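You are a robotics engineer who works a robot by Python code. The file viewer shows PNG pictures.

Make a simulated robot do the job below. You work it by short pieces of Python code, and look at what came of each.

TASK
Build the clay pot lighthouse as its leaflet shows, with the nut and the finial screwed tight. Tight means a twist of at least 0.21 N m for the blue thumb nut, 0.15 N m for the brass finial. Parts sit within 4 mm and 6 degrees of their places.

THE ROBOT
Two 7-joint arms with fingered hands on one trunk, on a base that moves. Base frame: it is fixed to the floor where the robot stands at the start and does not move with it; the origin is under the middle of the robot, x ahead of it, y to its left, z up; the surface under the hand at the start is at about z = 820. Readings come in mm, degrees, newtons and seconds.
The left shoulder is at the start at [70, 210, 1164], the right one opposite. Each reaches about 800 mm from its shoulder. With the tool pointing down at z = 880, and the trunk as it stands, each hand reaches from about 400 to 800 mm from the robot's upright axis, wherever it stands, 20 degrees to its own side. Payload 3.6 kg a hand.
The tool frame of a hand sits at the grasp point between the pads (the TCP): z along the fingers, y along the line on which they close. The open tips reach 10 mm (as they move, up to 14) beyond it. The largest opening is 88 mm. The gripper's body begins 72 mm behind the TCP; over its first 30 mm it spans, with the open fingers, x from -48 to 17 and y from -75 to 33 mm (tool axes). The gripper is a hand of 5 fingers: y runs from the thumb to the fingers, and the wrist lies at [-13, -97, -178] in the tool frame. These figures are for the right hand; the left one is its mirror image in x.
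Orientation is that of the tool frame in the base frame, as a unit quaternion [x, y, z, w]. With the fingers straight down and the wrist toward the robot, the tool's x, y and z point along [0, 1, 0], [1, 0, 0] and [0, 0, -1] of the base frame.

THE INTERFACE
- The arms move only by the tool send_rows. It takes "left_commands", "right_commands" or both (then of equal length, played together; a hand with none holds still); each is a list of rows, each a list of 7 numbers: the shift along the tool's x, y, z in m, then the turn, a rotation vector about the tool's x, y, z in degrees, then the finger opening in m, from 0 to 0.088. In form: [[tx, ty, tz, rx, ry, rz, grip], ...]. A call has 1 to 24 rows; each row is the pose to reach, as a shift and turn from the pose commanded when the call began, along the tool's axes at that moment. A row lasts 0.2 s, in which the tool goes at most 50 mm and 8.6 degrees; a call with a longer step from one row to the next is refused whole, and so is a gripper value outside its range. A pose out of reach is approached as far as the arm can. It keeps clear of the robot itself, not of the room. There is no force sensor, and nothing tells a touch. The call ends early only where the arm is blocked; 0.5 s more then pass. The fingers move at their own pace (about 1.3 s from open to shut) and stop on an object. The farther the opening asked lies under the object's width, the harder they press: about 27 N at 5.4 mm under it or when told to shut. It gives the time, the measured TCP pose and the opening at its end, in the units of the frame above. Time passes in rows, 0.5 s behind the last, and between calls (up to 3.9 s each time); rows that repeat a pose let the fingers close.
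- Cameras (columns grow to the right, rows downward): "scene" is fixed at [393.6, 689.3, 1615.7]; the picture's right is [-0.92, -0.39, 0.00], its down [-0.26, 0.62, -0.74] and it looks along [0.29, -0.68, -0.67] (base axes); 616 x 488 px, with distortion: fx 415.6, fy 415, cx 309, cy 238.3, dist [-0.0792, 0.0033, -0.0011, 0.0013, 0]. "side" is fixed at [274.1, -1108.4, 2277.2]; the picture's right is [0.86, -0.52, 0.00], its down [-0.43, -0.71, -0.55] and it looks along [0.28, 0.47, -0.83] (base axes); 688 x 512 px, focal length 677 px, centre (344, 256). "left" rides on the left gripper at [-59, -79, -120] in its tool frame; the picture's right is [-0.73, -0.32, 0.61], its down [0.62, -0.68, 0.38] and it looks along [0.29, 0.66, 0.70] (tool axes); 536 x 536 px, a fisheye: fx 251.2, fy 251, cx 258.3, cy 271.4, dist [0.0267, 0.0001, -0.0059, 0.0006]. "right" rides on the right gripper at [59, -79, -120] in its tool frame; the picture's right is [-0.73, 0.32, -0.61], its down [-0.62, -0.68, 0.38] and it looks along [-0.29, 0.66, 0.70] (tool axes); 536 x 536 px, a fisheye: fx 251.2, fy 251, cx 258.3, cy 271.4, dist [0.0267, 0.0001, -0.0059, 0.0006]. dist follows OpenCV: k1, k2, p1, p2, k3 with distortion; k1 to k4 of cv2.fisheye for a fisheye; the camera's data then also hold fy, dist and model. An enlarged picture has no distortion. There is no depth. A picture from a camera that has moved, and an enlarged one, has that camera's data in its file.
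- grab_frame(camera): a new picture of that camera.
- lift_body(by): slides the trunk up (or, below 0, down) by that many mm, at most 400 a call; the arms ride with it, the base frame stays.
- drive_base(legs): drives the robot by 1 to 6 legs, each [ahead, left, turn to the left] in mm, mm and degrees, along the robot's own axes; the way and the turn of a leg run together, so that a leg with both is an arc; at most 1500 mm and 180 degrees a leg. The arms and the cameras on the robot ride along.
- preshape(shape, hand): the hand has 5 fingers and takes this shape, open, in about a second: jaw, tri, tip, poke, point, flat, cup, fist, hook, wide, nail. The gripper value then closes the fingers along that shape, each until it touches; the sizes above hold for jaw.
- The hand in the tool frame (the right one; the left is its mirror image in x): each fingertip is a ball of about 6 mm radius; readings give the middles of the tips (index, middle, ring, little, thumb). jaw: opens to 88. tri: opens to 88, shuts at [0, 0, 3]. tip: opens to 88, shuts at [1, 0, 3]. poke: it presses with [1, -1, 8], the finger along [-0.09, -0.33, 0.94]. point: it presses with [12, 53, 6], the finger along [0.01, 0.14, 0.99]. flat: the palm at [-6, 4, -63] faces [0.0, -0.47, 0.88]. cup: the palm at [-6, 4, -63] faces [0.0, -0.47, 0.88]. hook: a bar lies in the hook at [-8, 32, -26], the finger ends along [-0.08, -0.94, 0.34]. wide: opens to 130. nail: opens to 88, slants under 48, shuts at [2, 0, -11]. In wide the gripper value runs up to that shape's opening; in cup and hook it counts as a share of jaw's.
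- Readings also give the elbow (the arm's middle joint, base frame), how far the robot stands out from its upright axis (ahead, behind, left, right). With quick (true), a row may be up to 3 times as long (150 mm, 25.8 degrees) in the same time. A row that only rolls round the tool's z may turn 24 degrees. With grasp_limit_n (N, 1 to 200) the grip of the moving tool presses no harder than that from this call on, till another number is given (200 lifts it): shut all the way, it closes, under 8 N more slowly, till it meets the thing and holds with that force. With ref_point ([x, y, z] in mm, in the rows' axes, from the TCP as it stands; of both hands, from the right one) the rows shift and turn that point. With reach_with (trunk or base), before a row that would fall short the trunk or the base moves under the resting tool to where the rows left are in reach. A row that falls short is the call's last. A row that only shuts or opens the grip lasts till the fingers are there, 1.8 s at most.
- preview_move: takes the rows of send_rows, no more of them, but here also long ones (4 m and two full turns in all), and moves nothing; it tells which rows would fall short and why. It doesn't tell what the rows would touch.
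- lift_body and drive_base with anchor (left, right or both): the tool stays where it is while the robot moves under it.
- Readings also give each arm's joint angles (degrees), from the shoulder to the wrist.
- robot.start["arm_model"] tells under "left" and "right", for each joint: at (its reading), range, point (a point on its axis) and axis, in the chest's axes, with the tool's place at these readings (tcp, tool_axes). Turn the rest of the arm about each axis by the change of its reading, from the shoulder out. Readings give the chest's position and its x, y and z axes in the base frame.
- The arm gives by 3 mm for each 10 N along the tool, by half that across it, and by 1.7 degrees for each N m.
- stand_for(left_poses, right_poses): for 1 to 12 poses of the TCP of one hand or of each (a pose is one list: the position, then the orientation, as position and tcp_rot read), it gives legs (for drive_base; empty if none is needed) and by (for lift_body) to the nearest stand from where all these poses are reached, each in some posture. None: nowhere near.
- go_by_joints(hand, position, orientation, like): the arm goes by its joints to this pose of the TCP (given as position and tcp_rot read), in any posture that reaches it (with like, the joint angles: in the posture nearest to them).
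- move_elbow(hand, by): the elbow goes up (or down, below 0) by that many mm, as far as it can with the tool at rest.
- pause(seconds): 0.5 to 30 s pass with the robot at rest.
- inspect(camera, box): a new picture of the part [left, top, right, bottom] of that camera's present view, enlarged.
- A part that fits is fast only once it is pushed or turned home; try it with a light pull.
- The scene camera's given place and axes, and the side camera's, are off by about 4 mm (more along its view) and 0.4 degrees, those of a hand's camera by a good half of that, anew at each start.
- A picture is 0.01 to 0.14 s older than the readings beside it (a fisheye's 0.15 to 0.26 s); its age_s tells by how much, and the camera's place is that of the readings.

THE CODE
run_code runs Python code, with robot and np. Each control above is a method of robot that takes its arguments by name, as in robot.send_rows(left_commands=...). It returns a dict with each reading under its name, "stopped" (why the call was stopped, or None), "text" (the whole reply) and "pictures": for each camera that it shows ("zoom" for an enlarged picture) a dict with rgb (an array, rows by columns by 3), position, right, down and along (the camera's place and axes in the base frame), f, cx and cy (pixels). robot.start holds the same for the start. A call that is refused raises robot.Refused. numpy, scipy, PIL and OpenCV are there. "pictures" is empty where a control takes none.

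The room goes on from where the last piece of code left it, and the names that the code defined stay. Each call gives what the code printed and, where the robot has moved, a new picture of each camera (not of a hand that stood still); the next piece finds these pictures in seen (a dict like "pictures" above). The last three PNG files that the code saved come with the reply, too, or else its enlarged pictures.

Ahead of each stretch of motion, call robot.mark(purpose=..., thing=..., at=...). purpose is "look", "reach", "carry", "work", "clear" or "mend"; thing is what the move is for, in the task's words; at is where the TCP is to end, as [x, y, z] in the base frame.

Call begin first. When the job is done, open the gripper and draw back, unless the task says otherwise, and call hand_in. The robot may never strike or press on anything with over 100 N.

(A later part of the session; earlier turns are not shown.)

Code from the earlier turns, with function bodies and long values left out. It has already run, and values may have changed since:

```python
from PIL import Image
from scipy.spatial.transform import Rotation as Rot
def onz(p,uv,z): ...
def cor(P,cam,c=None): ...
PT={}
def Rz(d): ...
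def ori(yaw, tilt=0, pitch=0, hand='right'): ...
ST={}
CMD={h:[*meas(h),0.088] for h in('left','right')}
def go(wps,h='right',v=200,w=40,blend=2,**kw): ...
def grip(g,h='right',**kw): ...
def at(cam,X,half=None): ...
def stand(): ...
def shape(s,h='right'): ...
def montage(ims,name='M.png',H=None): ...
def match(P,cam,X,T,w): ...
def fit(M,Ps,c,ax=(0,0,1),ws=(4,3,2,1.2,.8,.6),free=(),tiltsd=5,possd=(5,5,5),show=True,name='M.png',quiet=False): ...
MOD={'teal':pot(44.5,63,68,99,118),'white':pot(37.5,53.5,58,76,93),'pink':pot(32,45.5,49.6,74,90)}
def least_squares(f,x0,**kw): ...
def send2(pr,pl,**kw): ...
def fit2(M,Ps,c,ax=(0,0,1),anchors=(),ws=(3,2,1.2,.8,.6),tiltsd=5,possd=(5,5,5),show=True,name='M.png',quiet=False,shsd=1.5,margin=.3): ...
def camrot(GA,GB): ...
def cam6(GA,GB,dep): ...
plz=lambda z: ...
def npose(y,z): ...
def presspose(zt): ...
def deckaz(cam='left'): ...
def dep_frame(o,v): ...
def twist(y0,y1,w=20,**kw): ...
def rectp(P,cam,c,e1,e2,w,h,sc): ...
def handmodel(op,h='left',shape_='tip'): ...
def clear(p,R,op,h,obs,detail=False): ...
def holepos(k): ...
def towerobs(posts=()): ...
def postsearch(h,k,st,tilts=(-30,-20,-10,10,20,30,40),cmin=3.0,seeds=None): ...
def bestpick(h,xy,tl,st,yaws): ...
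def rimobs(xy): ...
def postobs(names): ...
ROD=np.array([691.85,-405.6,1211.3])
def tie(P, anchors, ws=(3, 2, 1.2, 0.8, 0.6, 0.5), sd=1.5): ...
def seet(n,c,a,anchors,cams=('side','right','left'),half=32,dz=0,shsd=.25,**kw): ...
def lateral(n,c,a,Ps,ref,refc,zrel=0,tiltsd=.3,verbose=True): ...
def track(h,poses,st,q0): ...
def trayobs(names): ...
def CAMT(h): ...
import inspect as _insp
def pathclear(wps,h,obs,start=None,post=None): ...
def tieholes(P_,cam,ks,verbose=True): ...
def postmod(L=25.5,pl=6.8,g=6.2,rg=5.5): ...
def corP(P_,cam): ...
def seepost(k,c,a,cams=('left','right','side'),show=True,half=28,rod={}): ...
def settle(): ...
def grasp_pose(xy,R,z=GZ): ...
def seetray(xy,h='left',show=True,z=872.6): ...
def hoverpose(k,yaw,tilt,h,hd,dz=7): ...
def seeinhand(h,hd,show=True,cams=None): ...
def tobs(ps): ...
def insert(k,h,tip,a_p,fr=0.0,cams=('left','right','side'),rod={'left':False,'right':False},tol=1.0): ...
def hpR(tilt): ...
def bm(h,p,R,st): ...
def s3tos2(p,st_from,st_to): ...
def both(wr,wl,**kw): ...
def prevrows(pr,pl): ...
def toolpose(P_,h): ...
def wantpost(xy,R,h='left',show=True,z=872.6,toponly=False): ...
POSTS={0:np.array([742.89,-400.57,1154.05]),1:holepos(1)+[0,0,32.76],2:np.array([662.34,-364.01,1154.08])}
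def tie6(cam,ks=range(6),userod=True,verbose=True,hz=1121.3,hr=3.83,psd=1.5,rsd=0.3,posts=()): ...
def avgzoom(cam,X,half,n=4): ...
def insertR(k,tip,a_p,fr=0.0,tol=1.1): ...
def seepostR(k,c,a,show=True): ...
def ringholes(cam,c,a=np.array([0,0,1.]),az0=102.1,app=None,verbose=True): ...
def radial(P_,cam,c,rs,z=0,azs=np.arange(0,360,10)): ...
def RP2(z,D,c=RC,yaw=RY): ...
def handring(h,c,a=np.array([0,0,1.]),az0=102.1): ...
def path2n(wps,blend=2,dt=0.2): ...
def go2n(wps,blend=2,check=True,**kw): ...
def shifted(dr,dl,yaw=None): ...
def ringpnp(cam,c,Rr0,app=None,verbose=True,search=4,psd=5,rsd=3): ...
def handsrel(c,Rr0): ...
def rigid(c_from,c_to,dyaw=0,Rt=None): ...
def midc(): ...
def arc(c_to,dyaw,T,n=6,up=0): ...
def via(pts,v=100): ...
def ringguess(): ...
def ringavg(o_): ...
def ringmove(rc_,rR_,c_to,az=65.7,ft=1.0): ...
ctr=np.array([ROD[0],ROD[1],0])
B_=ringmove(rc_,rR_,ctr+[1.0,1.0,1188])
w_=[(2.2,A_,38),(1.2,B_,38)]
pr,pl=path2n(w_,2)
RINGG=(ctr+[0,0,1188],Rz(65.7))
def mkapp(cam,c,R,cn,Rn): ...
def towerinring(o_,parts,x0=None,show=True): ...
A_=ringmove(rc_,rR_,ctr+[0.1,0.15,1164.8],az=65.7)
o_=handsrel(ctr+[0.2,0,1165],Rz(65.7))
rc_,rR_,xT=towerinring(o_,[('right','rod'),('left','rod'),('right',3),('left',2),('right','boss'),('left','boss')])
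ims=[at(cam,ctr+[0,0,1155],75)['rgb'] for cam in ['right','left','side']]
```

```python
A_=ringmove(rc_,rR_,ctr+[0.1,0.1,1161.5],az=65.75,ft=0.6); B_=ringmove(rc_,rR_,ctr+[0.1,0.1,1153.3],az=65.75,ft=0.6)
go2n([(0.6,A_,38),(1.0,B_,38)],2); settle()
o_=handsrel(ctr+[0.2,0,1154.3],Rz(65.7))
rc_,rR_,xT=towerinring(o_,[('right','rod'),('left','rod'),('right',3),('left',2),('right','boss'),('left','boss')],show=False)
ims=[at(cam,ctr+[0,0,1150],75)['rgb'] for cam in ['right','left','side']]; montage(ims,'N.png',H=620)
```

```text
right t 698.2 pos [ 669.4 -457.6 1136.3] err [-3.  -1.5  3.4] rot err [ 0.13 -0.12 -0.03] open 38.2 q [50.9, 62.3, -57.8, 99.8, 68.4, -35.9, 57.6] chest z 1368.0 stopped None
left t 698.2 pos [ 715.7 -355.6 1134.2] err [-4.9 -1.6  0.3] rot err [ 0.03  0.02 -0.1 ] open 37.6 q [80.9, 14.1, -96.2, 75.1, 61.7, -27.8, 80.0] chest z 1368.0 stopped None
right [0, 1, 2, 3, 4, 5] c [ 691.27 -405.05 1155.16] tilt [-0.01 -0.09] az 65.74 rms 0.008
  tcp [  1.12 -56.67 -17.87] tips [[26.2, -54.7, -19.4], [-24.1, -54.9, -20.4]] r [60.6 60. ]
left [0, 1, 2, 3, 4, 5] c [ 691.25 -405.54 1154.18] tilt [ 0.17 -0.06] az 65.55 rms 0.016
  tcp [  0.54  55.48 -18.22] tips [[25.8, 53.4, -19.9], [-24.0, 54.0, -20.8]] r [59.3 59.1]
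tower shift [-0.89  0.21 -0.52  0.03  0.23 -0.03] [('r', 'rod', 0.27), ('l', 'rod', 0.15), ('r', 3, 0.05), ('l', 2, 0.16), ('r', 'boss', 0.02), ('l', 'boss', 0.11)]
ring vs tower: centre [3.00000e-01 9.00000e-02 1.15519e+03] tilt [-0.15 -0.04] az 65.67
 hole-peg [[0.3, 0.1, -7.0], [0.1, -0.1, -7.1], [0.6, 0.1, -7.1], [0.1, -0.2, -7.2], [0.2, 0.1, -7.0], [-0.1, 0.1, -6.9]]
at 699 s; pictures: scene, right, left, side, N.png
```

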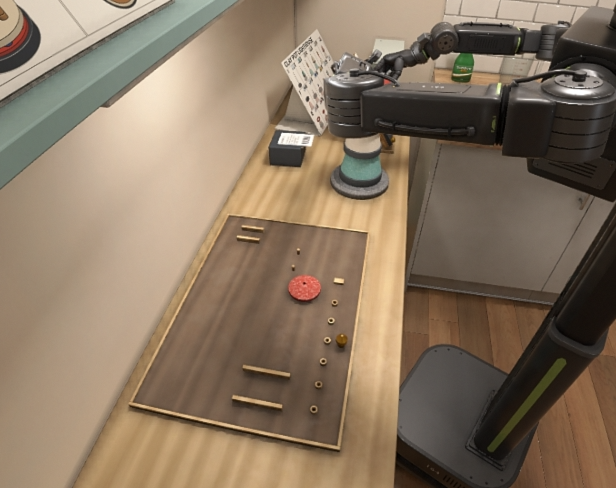

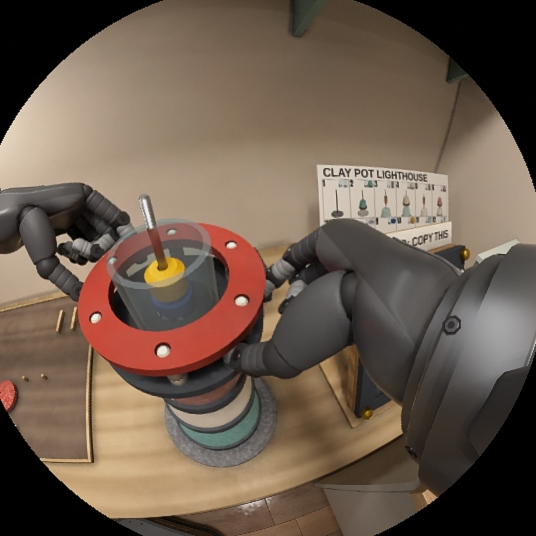

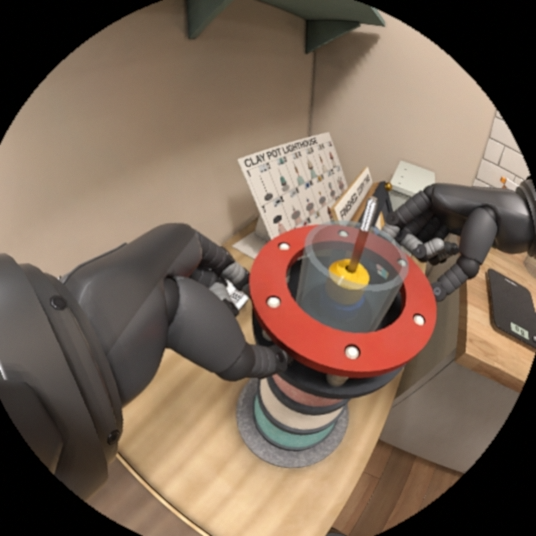

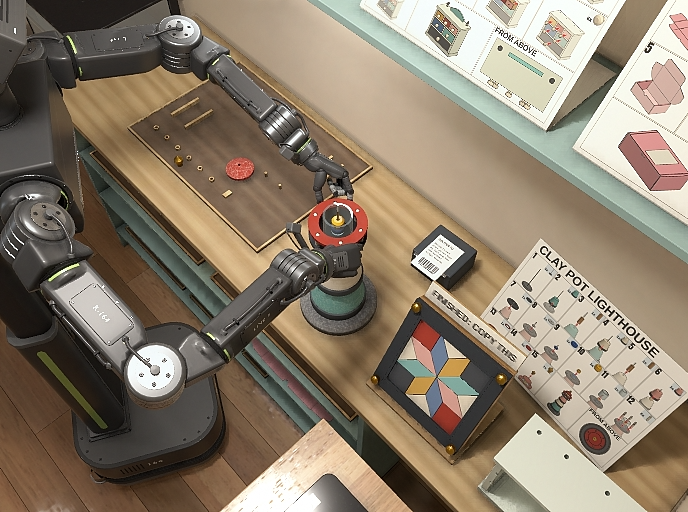

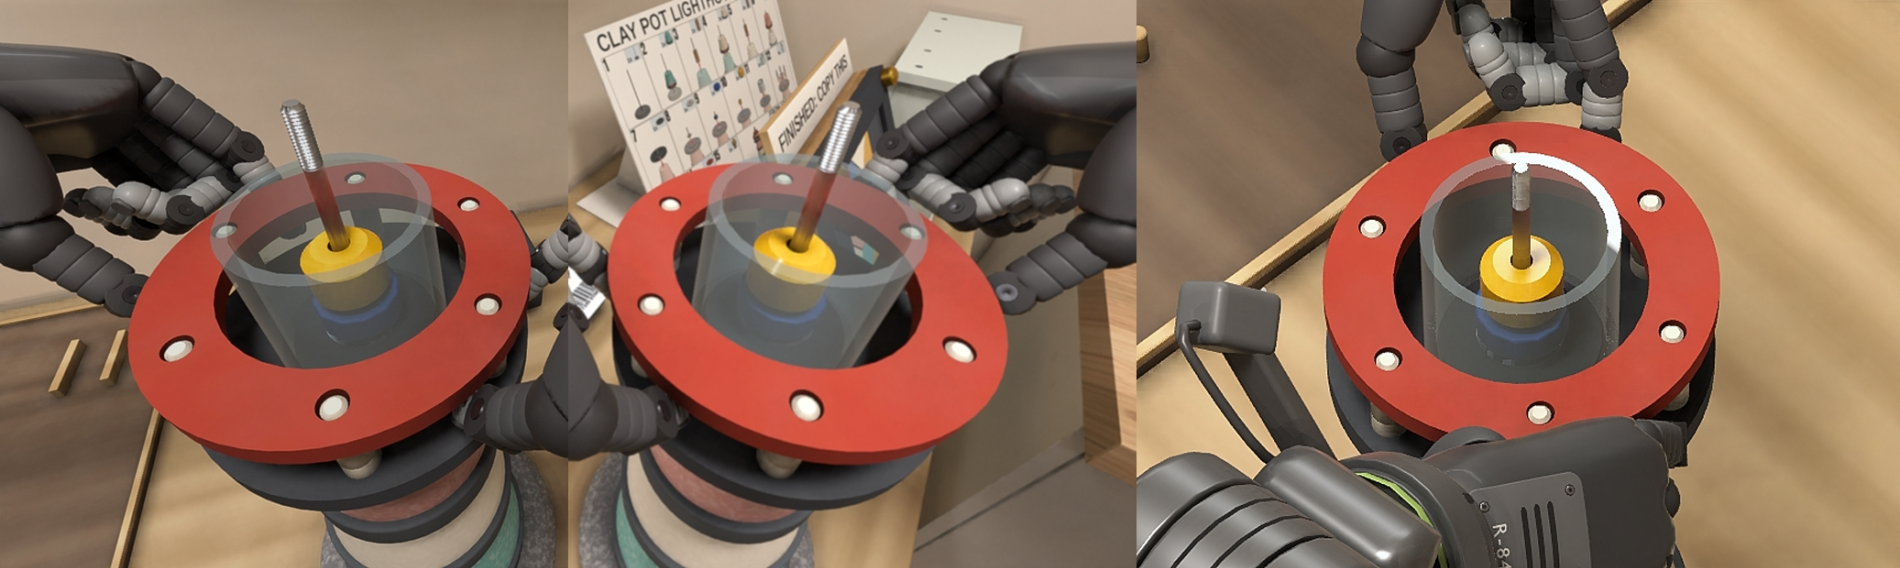

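```python
ims=[]
for X,hf in [(np.array([669.4,89.8,845]),50),(np.array([534.7,198.2,847]),24)]:
    ims.append([avgzoom(cam,X,hf)['rgb'] for cam in ['scene','side']])
montage(ims[0],'M.png',H=700); montage(ims[1],'N.png',H=700)
print({k:np.round(v,1) for k,v in PT.items() if 'ro' in k or 'fin' in k})
```

```text
{'fin': array([534.7, 198.2, 863.9]), 'roof': array([669.4,  89.8, 857.7])}
at 699 s; pictures: M.png, N.png
```

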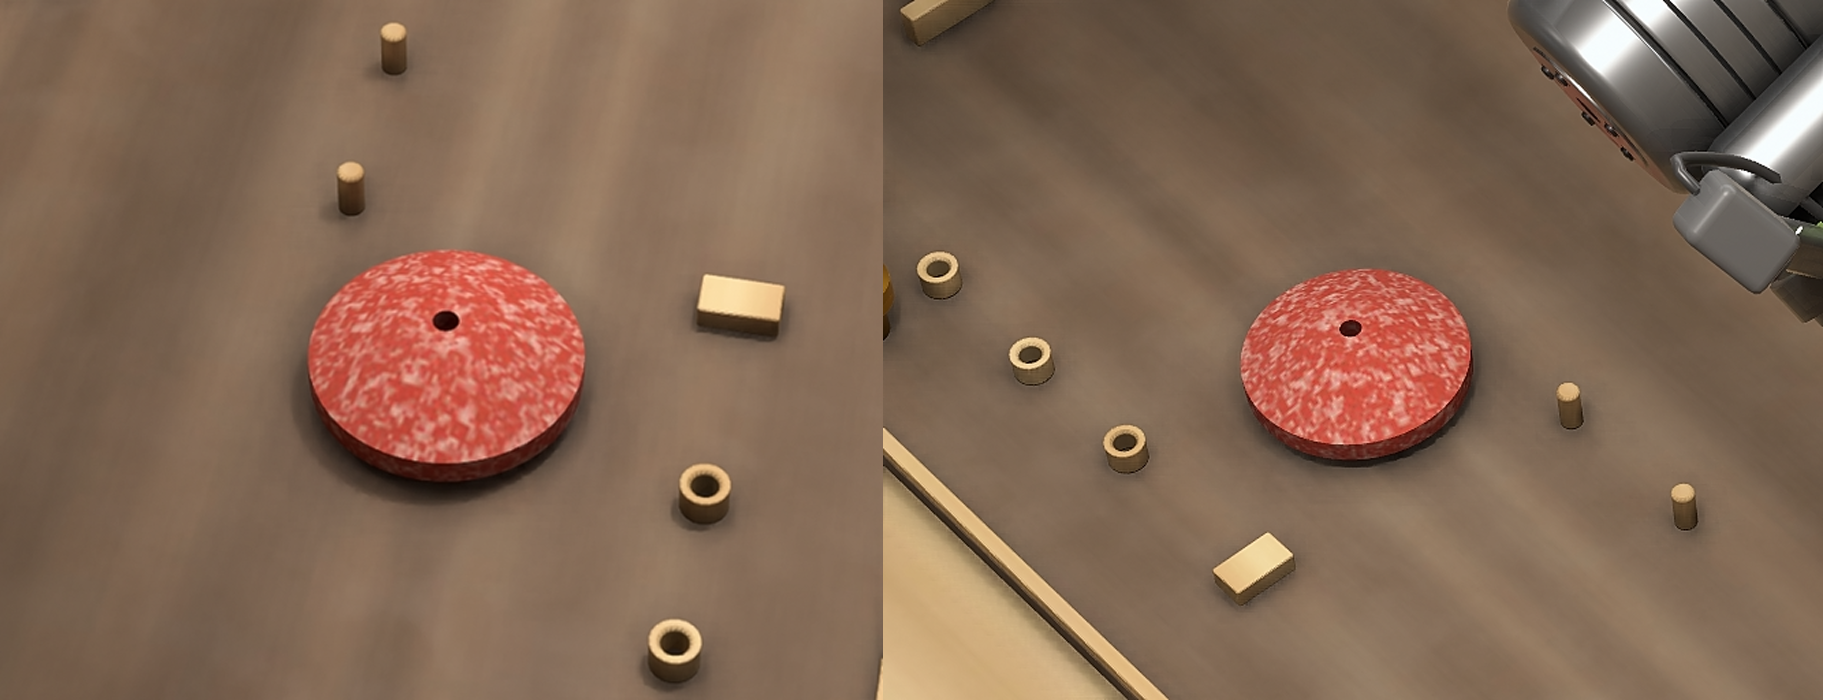

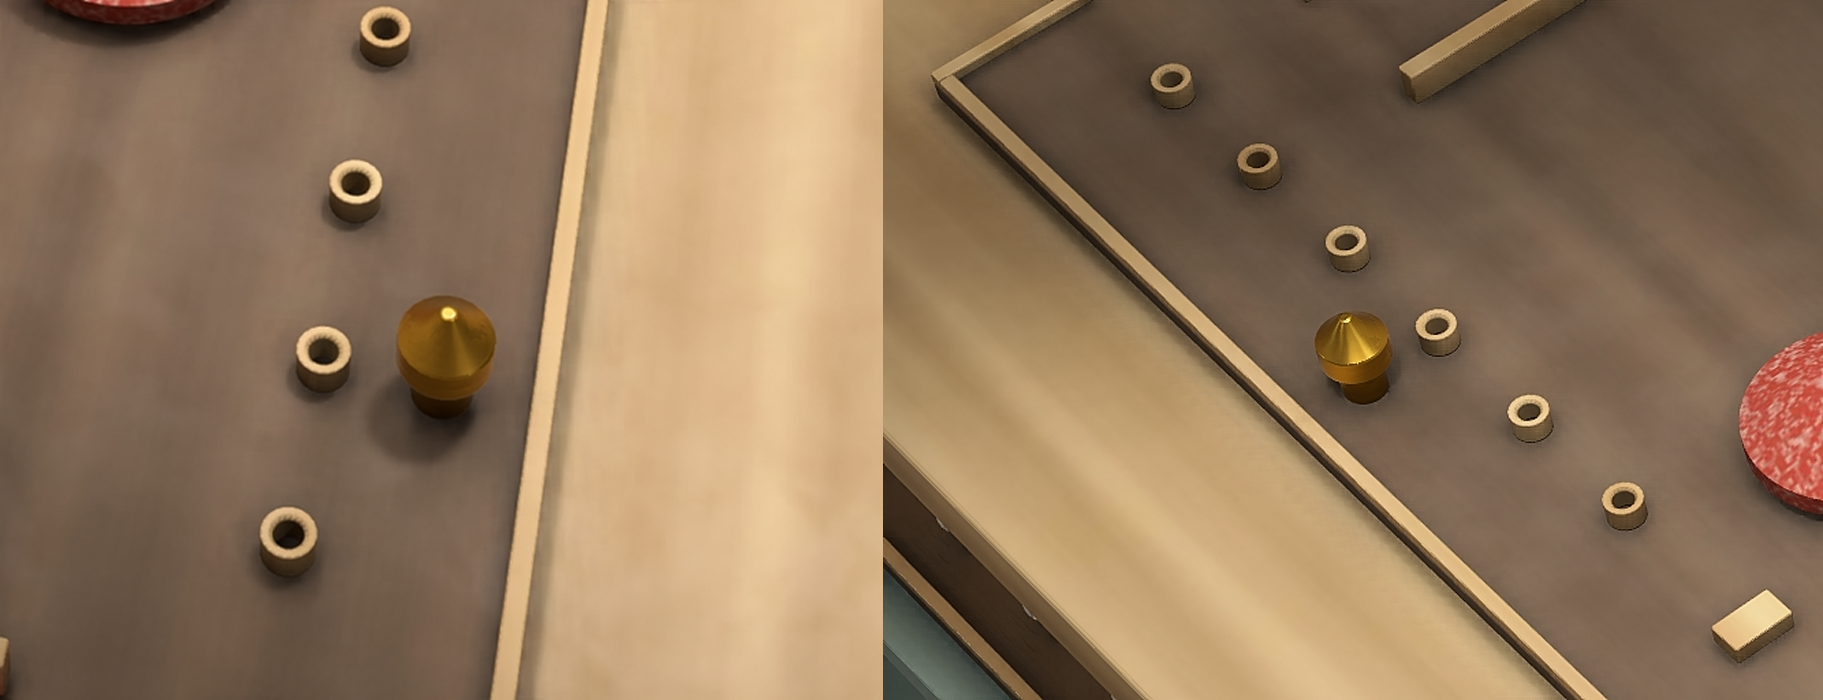

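```python
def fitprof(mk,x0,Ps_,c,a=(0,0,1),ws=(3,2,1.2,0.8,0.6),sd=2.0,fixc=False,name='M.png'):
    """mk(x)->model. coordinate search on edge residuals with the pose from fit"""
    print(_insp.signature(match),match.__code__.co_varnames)
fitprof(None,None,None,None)
import dis,io
buf=io.StringIO(); dis.dis(fit,file=buf); txt=buf.getvalue()
i=txt.find('Disassembly of <code object unpack'); print(txt[i:i+4200])
```

```text
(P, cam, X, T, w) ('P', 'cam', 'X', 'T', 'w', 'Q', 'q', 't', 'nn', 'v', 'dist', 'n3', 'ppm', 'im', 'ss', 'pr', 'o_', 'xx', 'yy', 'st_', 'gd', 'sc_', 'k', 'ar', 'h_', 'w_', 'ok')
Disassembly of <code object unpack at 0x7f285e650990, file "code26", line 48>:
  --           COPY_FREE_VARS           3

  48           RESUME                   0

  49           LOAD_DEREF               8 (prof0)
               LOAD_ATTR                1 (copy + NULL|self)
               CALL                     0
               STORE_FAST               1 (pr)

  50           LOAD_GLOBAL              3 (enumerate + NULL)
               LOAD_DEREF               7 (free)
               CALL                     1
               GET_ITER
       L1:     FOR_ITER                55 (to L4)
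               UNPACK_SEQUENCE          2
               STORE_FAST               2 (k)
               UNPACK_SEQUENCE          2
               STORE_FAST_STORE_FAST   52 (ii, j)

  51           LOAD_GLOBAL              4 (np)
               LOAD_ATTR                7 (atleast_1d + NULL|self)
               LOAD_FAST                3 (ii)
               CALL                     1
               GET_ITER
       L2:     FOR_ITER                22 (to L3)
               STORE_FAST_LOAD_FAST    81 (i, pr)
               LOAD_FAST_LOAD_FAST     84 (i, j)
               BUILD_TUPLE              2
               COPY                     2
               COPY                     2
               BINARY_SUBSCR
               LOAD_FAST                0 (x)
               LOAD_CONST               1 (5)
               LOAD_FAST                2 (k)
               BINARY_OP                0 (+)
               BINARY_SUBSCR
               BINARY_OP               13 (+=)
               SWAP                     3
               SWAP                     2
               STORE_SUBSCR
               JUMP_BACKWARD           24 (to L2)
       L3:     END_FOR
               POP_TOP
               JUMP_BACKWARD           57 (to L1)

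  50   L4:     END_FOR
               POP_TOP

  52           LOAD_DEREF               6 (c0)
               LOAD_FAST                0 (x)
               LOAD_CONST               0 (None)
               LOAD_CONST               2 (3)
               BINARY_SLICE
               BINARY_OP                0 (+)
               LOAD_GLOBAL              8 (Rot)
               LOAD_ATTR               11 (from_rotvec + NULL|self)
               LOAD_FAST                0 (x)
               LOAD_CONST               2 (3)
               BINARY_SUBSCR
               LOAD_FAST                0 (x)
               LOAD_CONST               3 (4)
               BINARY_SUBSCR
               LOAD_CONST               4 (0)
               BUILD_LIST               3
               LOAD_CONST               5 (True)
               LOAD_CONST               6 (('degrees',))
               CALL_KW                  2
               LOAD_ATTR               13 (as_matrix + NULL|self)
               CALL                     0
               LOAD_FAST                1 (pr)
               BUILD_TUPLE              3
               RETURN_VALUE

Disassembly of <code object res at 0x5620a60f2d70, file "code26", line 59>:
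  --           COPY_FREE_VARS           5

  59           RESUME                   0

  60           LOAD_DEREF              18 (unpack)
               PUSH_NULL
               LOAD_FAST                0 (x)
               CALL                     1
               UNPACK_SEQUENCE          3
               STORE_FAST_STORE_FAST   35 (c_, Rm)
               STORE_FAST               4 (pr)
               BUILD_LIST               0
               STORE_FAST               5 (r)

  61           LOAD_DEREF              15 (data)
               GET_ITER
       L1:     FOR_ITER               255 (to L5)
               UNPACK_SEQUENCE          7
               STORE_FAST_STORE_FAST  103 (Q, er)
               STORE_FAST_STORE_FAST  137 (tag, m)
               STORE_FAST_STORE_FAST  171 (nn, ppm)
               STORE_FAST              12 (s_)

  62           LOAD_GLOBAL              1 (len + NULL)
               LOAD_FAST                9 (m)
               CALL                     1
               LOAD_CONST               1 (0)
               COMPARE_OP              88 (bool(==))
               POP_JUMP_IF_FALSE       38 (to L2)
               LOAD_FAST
at 699 s; pictures: none, as the robot has not moved
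```

```python
Mr={'prof':np.array([[3.7,-19.],[3.7,0],[39,-11],[39,-19],[3.7,-19.01]]),'edges':[1,2,3],'sides':[2]}
Ps_=[avgzoom(cam,np.array([669.4,89.8,845]),50) for cam in ['scene','side']]
r_=fit(Mr,Ps_,np.array([669.4,89.8,857.7]),tiltsd=0.002,free=[((0,1),0),((2,3),0),(2,1),(3,1)],name='M.png'); print(r_)
Mf={'prof':np.array([[0,0.],[1.5,0],[12.5,-12],[12.5,-20],[8,-20.5],[8,-33.9],[0,-33.9]]),'edges':[1,2,3,5],'sides':[1,2,4]}
Ps_=[avgzoom(cam,np.array([534.7,198.2,847]),24) for cam in ['scene','side']]
r2=fit(Mf,Ps_,np.array([534.7,198.2,863.9]),tiltsd=0.002,free=[(1,0),((2,3),0),(2,1),((3,4),1),((4,5),0),((5,6),1)],name='N.png'); print(r2)
```

```text
fit [669.41  89.98 857.64] axis tilt [-0. -0.] inl [('scene', 140, 143), ('side', 142, 143)]
[[3.51, -19.0], [3.51, 0.0], [38.93, -14.12], [38.93, -14.17], [3.7, -19.01]]
(array([669.4119434 ,  89.97796087, 857.64136407]), array([-1.94834668e-07, -7.95834768e-09,  1.00000000e+00]), array([[  3.51403189, -19.        ],
       [  3.51403189,   0.        ],
       [ 38.93282177, -14.11996812],
       [ 38.93282177, -14.16628584],
       [  3.7       , -19.01      ]]))
fit [534.45 198.68 863.21] axis tilt [-0.  0.] inl [('scene', 120, 153), ('side', 129, 162)]
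[[0.0, 0.0], [0.67, 0.0], [12.23, -8.68], [12.23, -17.95], [7.9, -18.45], [7.9, -33.49], [0.0, -33.49]]
(array([534.44883781, 198.68379957, 863.20797545]), array([-2.01501181e-09,  1.05486574e-07,  1.00000000e+00]), array([[  0.        ,   0.        ],
       [  0.66704199,   0.        ],
       [ 12.2298431 ,  -8.68250938],
       [ 12.2298431 , -17.95444609],
       [  7.90428314, -18.45444609],
       [  7.90428314, -33.49105684],
       [  0.        , -33.49105684]]))
at 699 s; pictures: M.png, N.png
```

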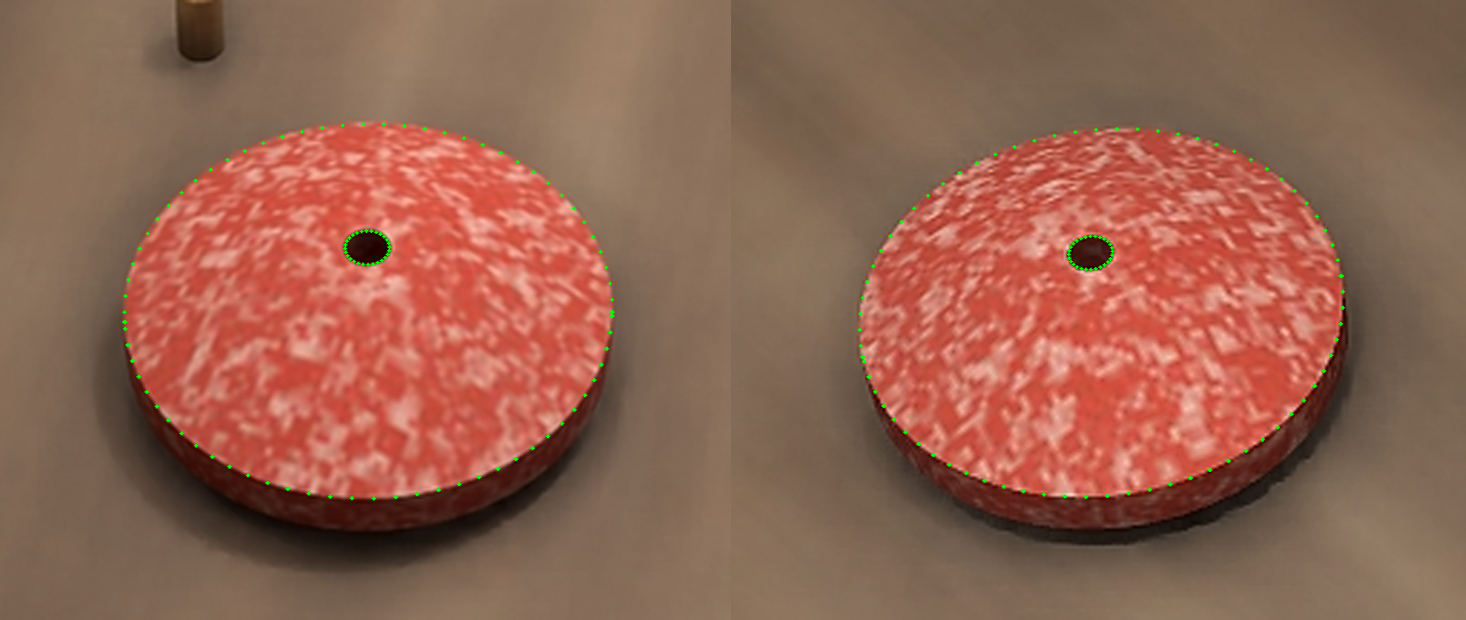

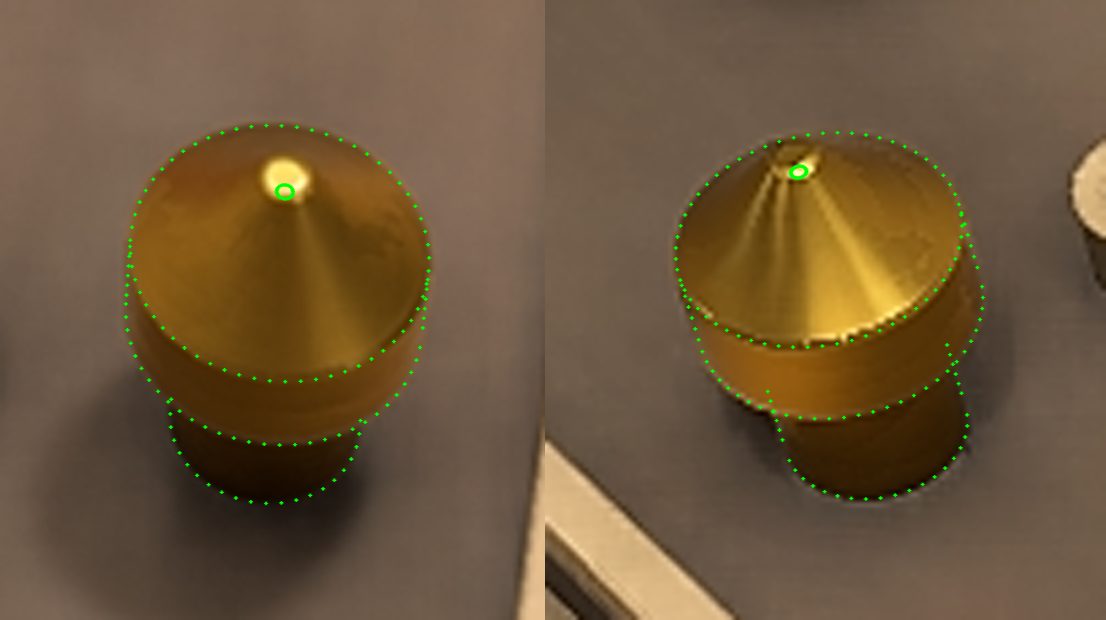

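```python
Mr={'prof':np.array([[3.5,-22.],[3.5,0],[38.93,-14.12],[38.93,-22.3],[3.5,-22.31]]),'edges':[1,2,3],'sides':[2]}
Ps_=[avgzoom(cam,np.array([669.4,89.8,845]),50) for cam in ['scene','side']]
r_=fit(Mr,Ps_,np.array([669.4,89.98,857.64]),tiltsd=0.002,ws=(1.5,1,0.6),free=[(3,1)],name='M.png'); print(r_[2][3])
MOD['roof']=Mr; ROOF=r_[0]
st=stand()
for zt in [1365,1400]:
  s_=(st[0],st[1],st[2],zt)
  for tl_ in [0,10,20]:
    row=[]
    for yw_ in [-75,-60,-45,-30,-15,0]:
        R=ori(yw_,tl_,hand='left')
        a=bm('left',np.array([669.4,90,842]),R,s_)
        b=min(bm('left',np.array([ROD[0],ROD[1],z]),R,s_) for z in (1186,1240))
        row.append((yw_,round(a),round(b)))
    print(zt,tl_,row)
```

```text
fit [669.43  89.96 857.63] axis tilt [-0.  0.] inl [('scene', 135, 145), ('side', 137, 145)]
[[3.5, -22.0], [3.5, 0.0], [38.93, -14.12], [38.93, -22.07], [3.5, -22.31]]
[ 38.93       -22.06714547]
1365 0 [(-75, 47, 14), (-60, 54, 15), (-45, 60, 14), (-30, 53, 10), (-15, 47, 4), (0, 34, -1)]
1365 10 [(-75, 40, 10), (-60, 47, 16), (-45, 54, 17), (-30, 61, 16), (-15, 56, 12), (0, 46, 6)]
1365 20 [(-75, 28, -1), (-60, 41, 16), (-45, 46, 21), (-30, 57, 21), (-15, 61, 19), (0, 56, 14)]
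1400 0 [(-75, 39, 14), (-60, 54, 15), (-45, 66, 14), (-30, 58, 11), (-15, 51, 5), (0, 38, -1)]
1400 10 [(-75, 41, 10), (-60, 38, 16), (-45, 54, 18), (-30, 67, 16), (-15, 61, 13), (0, 50, 7)]
1400 20 [(-75, 19, -1), (-60, 38, 16), (-45, 41, 21), (-30, 55, 21), (-15, 71, 19), (0, 63, 14)]
at 699 s; pictures: M.png
```

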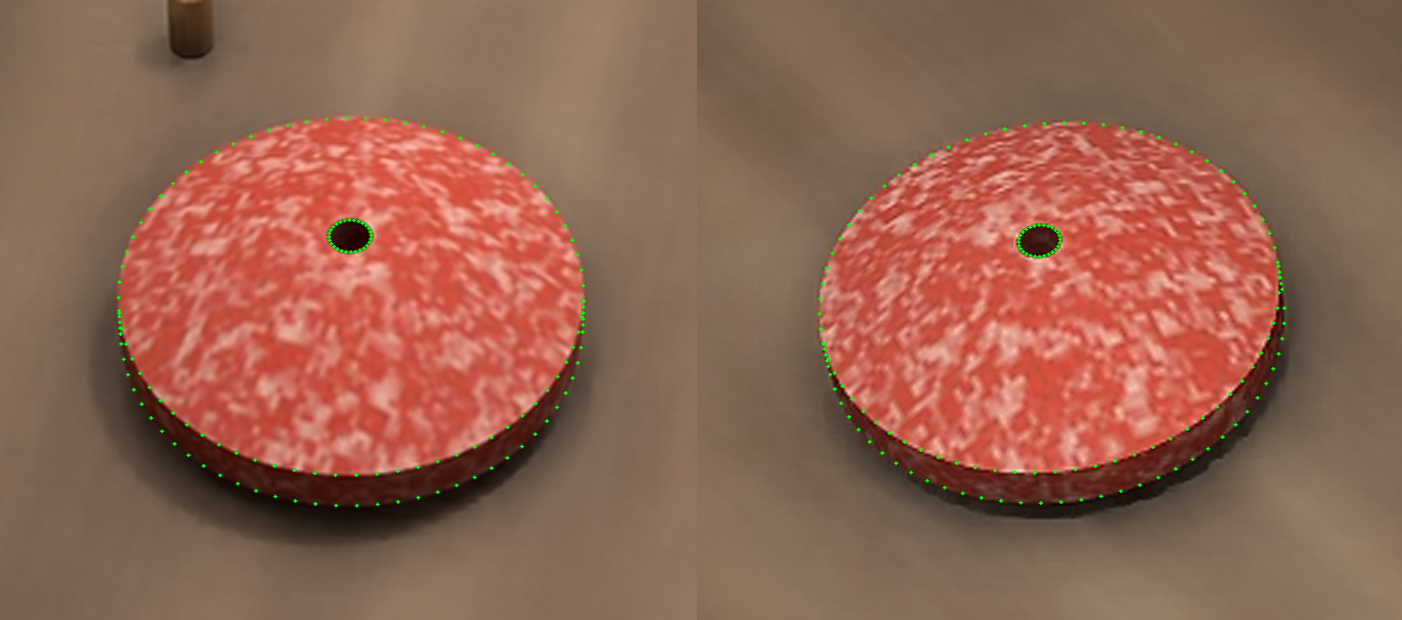

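```python
r_=fit(Mr,Ps_,ROOF,tiltsd=0.002,ws=(1.5,1,0.6),free=[(3,1),(3,0)],show=False); print(r_[2][3])
MOD['roof']=dict(Mr,prof=r_[2])
o65=np.array([np.cos(np.radians(65.7)),np.sin(np.radians(65.7)),0])
pr0,Rr0_=CMD['right'][0].copy(),CMD['right'][1].copy(); pl0,Rl0_=CMD['left'][0].copy(),CMD['left'][1].copy()
RRF=ori(-45,6,hand='left')
wr=[(pr0-o65*14+[0,0,1],Rr0_,38,25),(pr0-o65*62+[-8,0,2],Rr0_,38,80)]
wl=[(pl0+o65*14+[0,0,1],Rl0_,38,25),(pl0+o65*60+[0,0,12],Rl0_,42,110),((715,-130,1090),ori(-36,24,hand='left'),70,240),((675,70,940),RRF,88,240),((669.4,90,895),RRF,88,150)]
pr,pl=both(wr,wl); print(len(pr))
t_=prevrows(pr,pl); print(t_[:40]); assert t_.startswith('every')
print(track('left',pl,stand(),np.array(ST['left_joint angles'],float)))
robot.mark(purpose='clear',thing='red ring',at=[float(x) for x in wl[1][0]])
send2(pr[:5],pl[:5]) if False else None
robot.mark(purpose='reach',thing='red roof (both hands first slide out from under the ring)',at=[669.4,90,842])
send2(pr,pl)
shape('tri','left'); settle()
print(CMD['left'], ST['left_fingertips'])
```

```text
fit [669.42  89.97 857.64] axis tilt [-0.  0.] inl [('scene', 130, 143), ('side', 131, 144)]
[[3.5, -22.0], [3.5, 0.0], [38.93, -14.12], [38.57, -22.58], [3.5, -22.31]]
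[ 38.56877032 -22.58311269]
18
every row is in reach
left fingertips at
(array([  58.,   64., -105.,   90.,   79.,  -10.,   -0.]), np.float64(0.0), 37, np.float64(7.0), np.float64(10.0))
right t 703.4 pos [ 636.5 -514.6 1137.2] err [-2.4 -2.   2.3] rot err [-0.34 -0.26 -0.12] open 38.2 q [50.3, 71.1, -59.1, 97.8, 85.3, -31.4, 41.9] chest z 1365.1 stopped None
left t 703.4 pos [667.3  87.8 895.8] err [-2.1 -2.2  0.8] rot err [-0.3  -0.16  0.13] open 83.4 q [67.9, 62.6, -118.8, 92.0, 63.3, -5.1, 20.6] chest z 1365.1 stopped None
tri 83.3 [[-7.4, 49.1, 2.7], [8.2, 46.1, 3.5], [21.1, -5.4, -46.6], [30.7, -6.6, -51.0], [0.2, -49.6, 0.8]]
[array([669.4,  90. , 895. ]), array([[ 0.70323318,  0.70710678, -0.07391279],
       [ 0.70323318, -0.70710678, -0.07391279],
       [-0.10452846,  0.        , -0.9945219 ]]), 0.088] [[-7.4, 49.1, 2.7], [7.4, 50.0, 3.1], [21.1, -5.4, -46.6], [30.7, -6.6, -51.0], [0.2, -49.6, 0.8]]
at 705 s; pictures: scene, right, left, side
```

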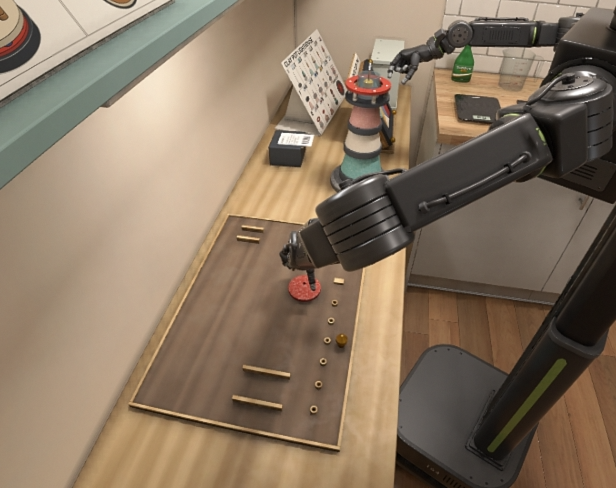

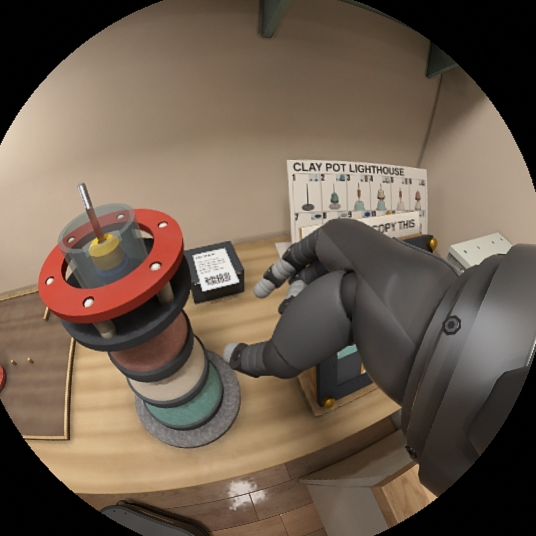

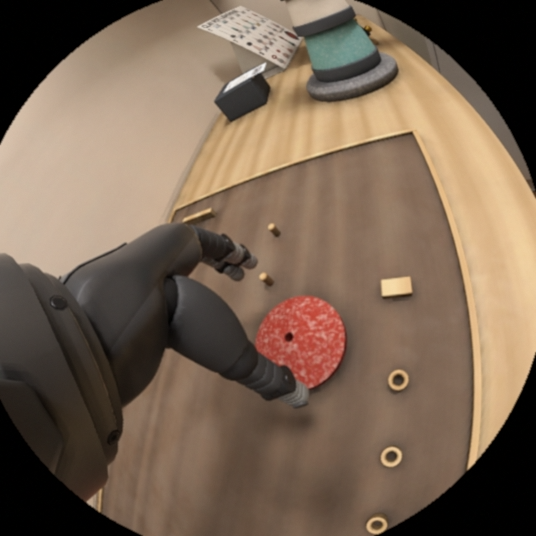

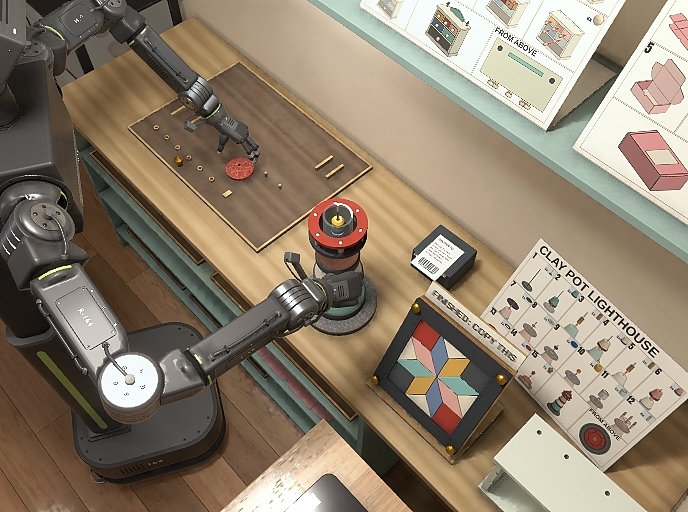

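```python
def wantroof(show=True):
    P_=at('left',ROOF-[0,0,12],50)
    r_=fit(MOD['roof'],[P_],ROOF,tiltsd=0.002,possd=(4,4,4),show=show)
    pt,Rt_=toolpose(P_,'left')
    c=r_[0]; hd=(Rt_.T@(c-pt))
    w=c+[0,0,-18.6]-Rt_@np.array([0,0,2.0])-pt
    ey=RRF[:,1]; ex=np.array([-ey[1],ey[0],0])
    print('want',w.round(2),'perp %.2f along %.2f'%(w@ex,w@ey),'tcp-cmd',(pt-CMD['left'][0]).round(2))
    return w
w_=wantroof()
b=robot.grab_frame(camera='left')['pictures']['left']
print(onz(cor(b,'left'),(264,276),846) if 'onz' in globals() else None)
```

```text
fit [670.15  88.59 857.28] axis tilt [ 0. -0.] inl [('left', 110, 116)]
want [  2.9    1.12 -56.45] perp 2.84 along 1.26 tcp-cmd [-2.01 -2.37  2.12]
[721.62746457  36.66770663 846.        ]
at 705 s; pictures: M.png
```

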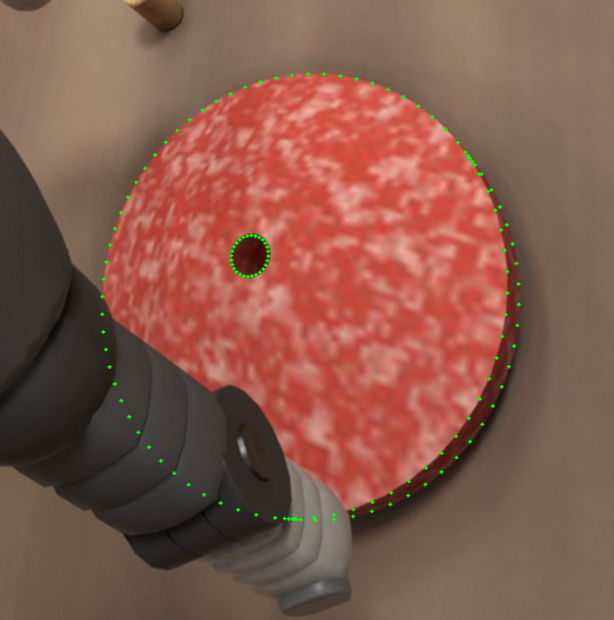

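```python
pc_=CMD['left'][0]+w_+[0,0,0.8]
go([(pc_+[0,0,13],RRF,88,70)],'left'); settle()
w_=wantroof(False)
if np.linalg.norm(w_[:2])<3.5:
    pc_=CMD['left'][0]+w_+[0,0,0.8]
    go([(pc_+[0,0,7],RRF,88,25),(pc_,RRF,88,25)],'left'); settle()
    w_=wantroof()
    im1=np.array(Image.open('M.png')); montage([im1,at('side',ROOF-[0,0,10],60)['rgb']],'M.png',H=620)
```

```text
left t 706.3 pos [670.5  89.3 851.4] err [-1.8 -1.8 -1. ] rot err [-0.34 -0.06  0.13] open 85.5 q [64.1, 56.0, -122.0, 82.3, 64.6, 1.9, 21.2] chest z 1365.1 stopped None
fit [669.19  88.53 855.89] axis tilt [ 0. -0.] inl [('left', 105, 111)]
want [-1.000e-02 -2.300e-01 -1.304e+01] perp -0.17 along 0.16 tcp-cmd [-2.96 -2.21 -0.03]
left t 708.0 pos [670.6  88.7 840.2] err [-1.7 -2.2  0.1] rot err [-0.3  -0.16  0.13] open 85.5 q [62.9, 54.1, -122.6, 79.4, 64.7, 3.7, 21.9] chest z 1365.1 stopped None
fit [670.04  89.2  856.89] axis tilt [0. 0.] inl [('left', 104, 108)]
want [-0.2   0.17 -1.17] perp -0.02 along -0.26 tcp-cmd [-1.91 -1.7   1.35]
at 709 s; pictures: scene, left, side, M.png
```

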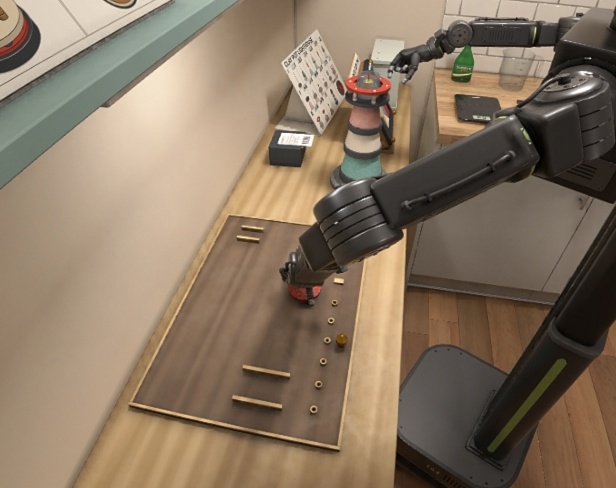

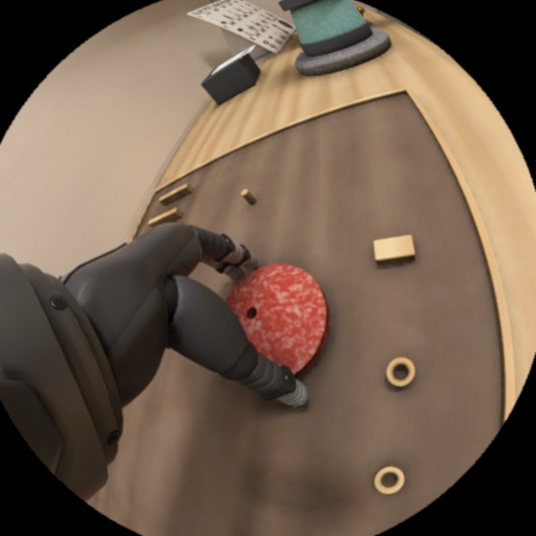

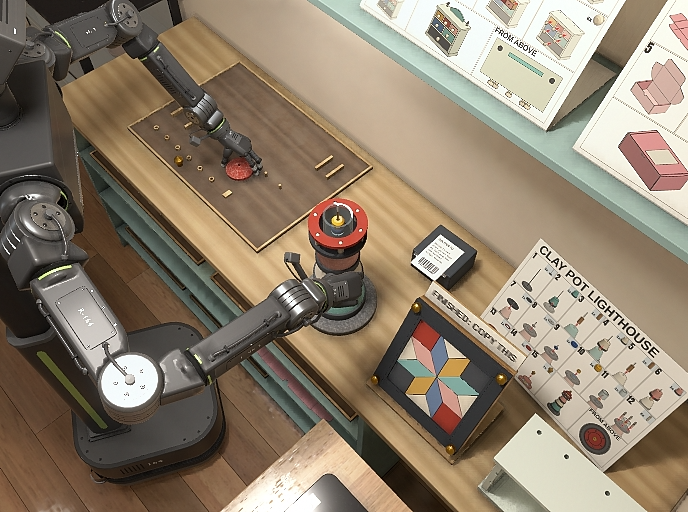

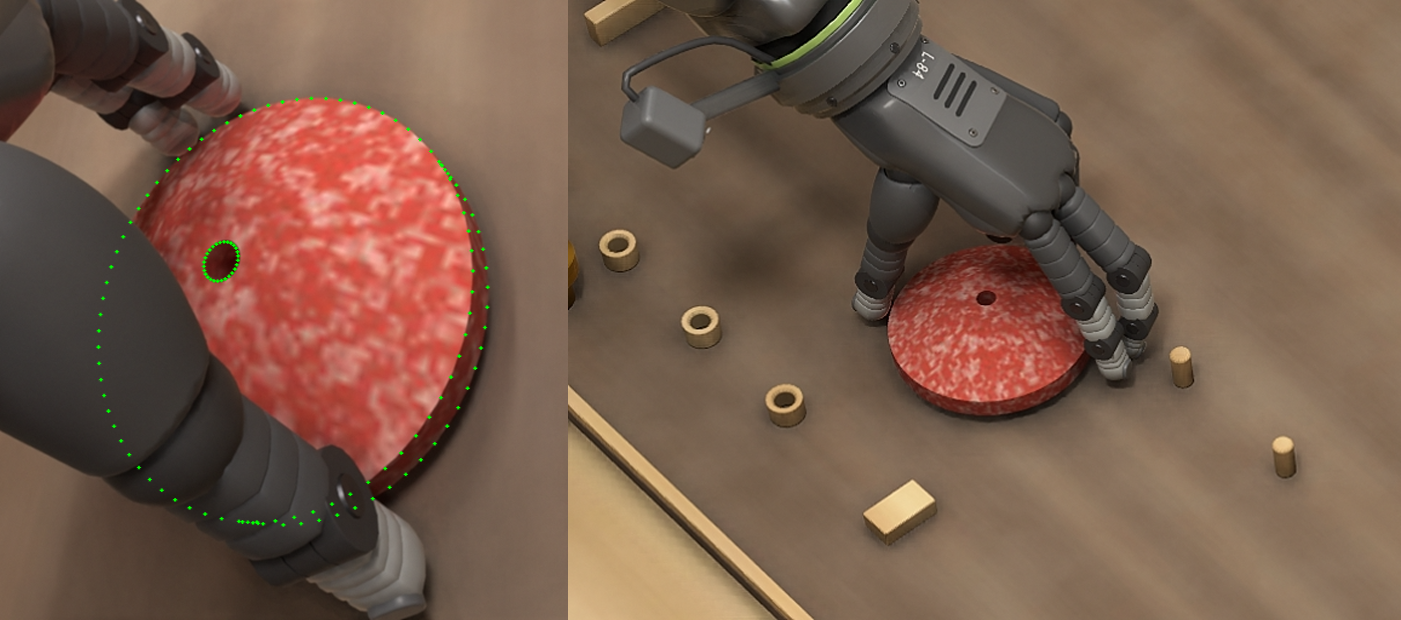

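```python
grip(60,'left',grasp_limit_n=12)
robot.mark(purpose='carry',thing='red roof onto the glass',at=[float(ROD[0]),float(ROD[1]),1186.])
go([(CMD['left'][0]+[0,0,22],RRF,60,50)],'left'); settle()
def roofinhand(cg,ag=(0,0,1),cams=('left','side'),show=True):
    Ps_=[at(cam,cg-[0,0,12],50) for cam in cams]
    r_=fit2(MOD['roof'],Ps_,cg,ag,tiltsd=5,show=show)
    r1=fit(MOD['roof'],Ps_[:1],r_[0],r_[1],tiltsd=5,possd=(3,3,3),show=False)
    pt,Rt_=toolpose(Ps_[0],'left')
    hd=(Rt_.T@(r1[0]-pt),Rt_.T@r1[1]); print('in hand',hd[0].round(2),hd[1].round(3))
    return hd
hr_=roofinhand(ROOF+[0,0,22]); print(ST['left_fingertips'],ST['left_opening'])
```

```text
left t 709.9 pos [670.5  88.7 840.3] err [-1.8 -2.2  0.2] rot err [-0.3  -0.16  0.13] open 71.4 q [62.9, 54.1, -122.6, 79.5, 64.7, 3.7, 21.8] chest z 1365.1 stopped None
left t 711.4 pos [670.   89.9 860.9] err [-2.3 -1.  -1.2] rot err [-0.3  -0.16  0.13] open 71.4 q [64.8, 57.6, -120.9, 84.5, 64.0, 0.2, 21.2] chest z 1365.1 stopped None
fit [670.26  89.54 878.66] tilt [ 0.27 -0.39] camshift [-0.   0.   0.  -0.4  1.4  0.1] inl [('le', 99, 110), ('si', 112, 143)]
fit [670.66  88.17 878.52] axis tilt [ 0.4  -0.25] inl [('left', 103, 111)]
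in hand [ -1.78   1.21 -15.16] [-0.102  0.014 -0.995]
[[-6.9, 41.9, 3.9], [7.0, 41.4, 2.7], [20.8, -4.5, -53.5], [31.3, -5.1, -59.0], [0.3, -41.9, 3.3]] 71.4
at 712 s; pictures: scene, left, side, M.png
```

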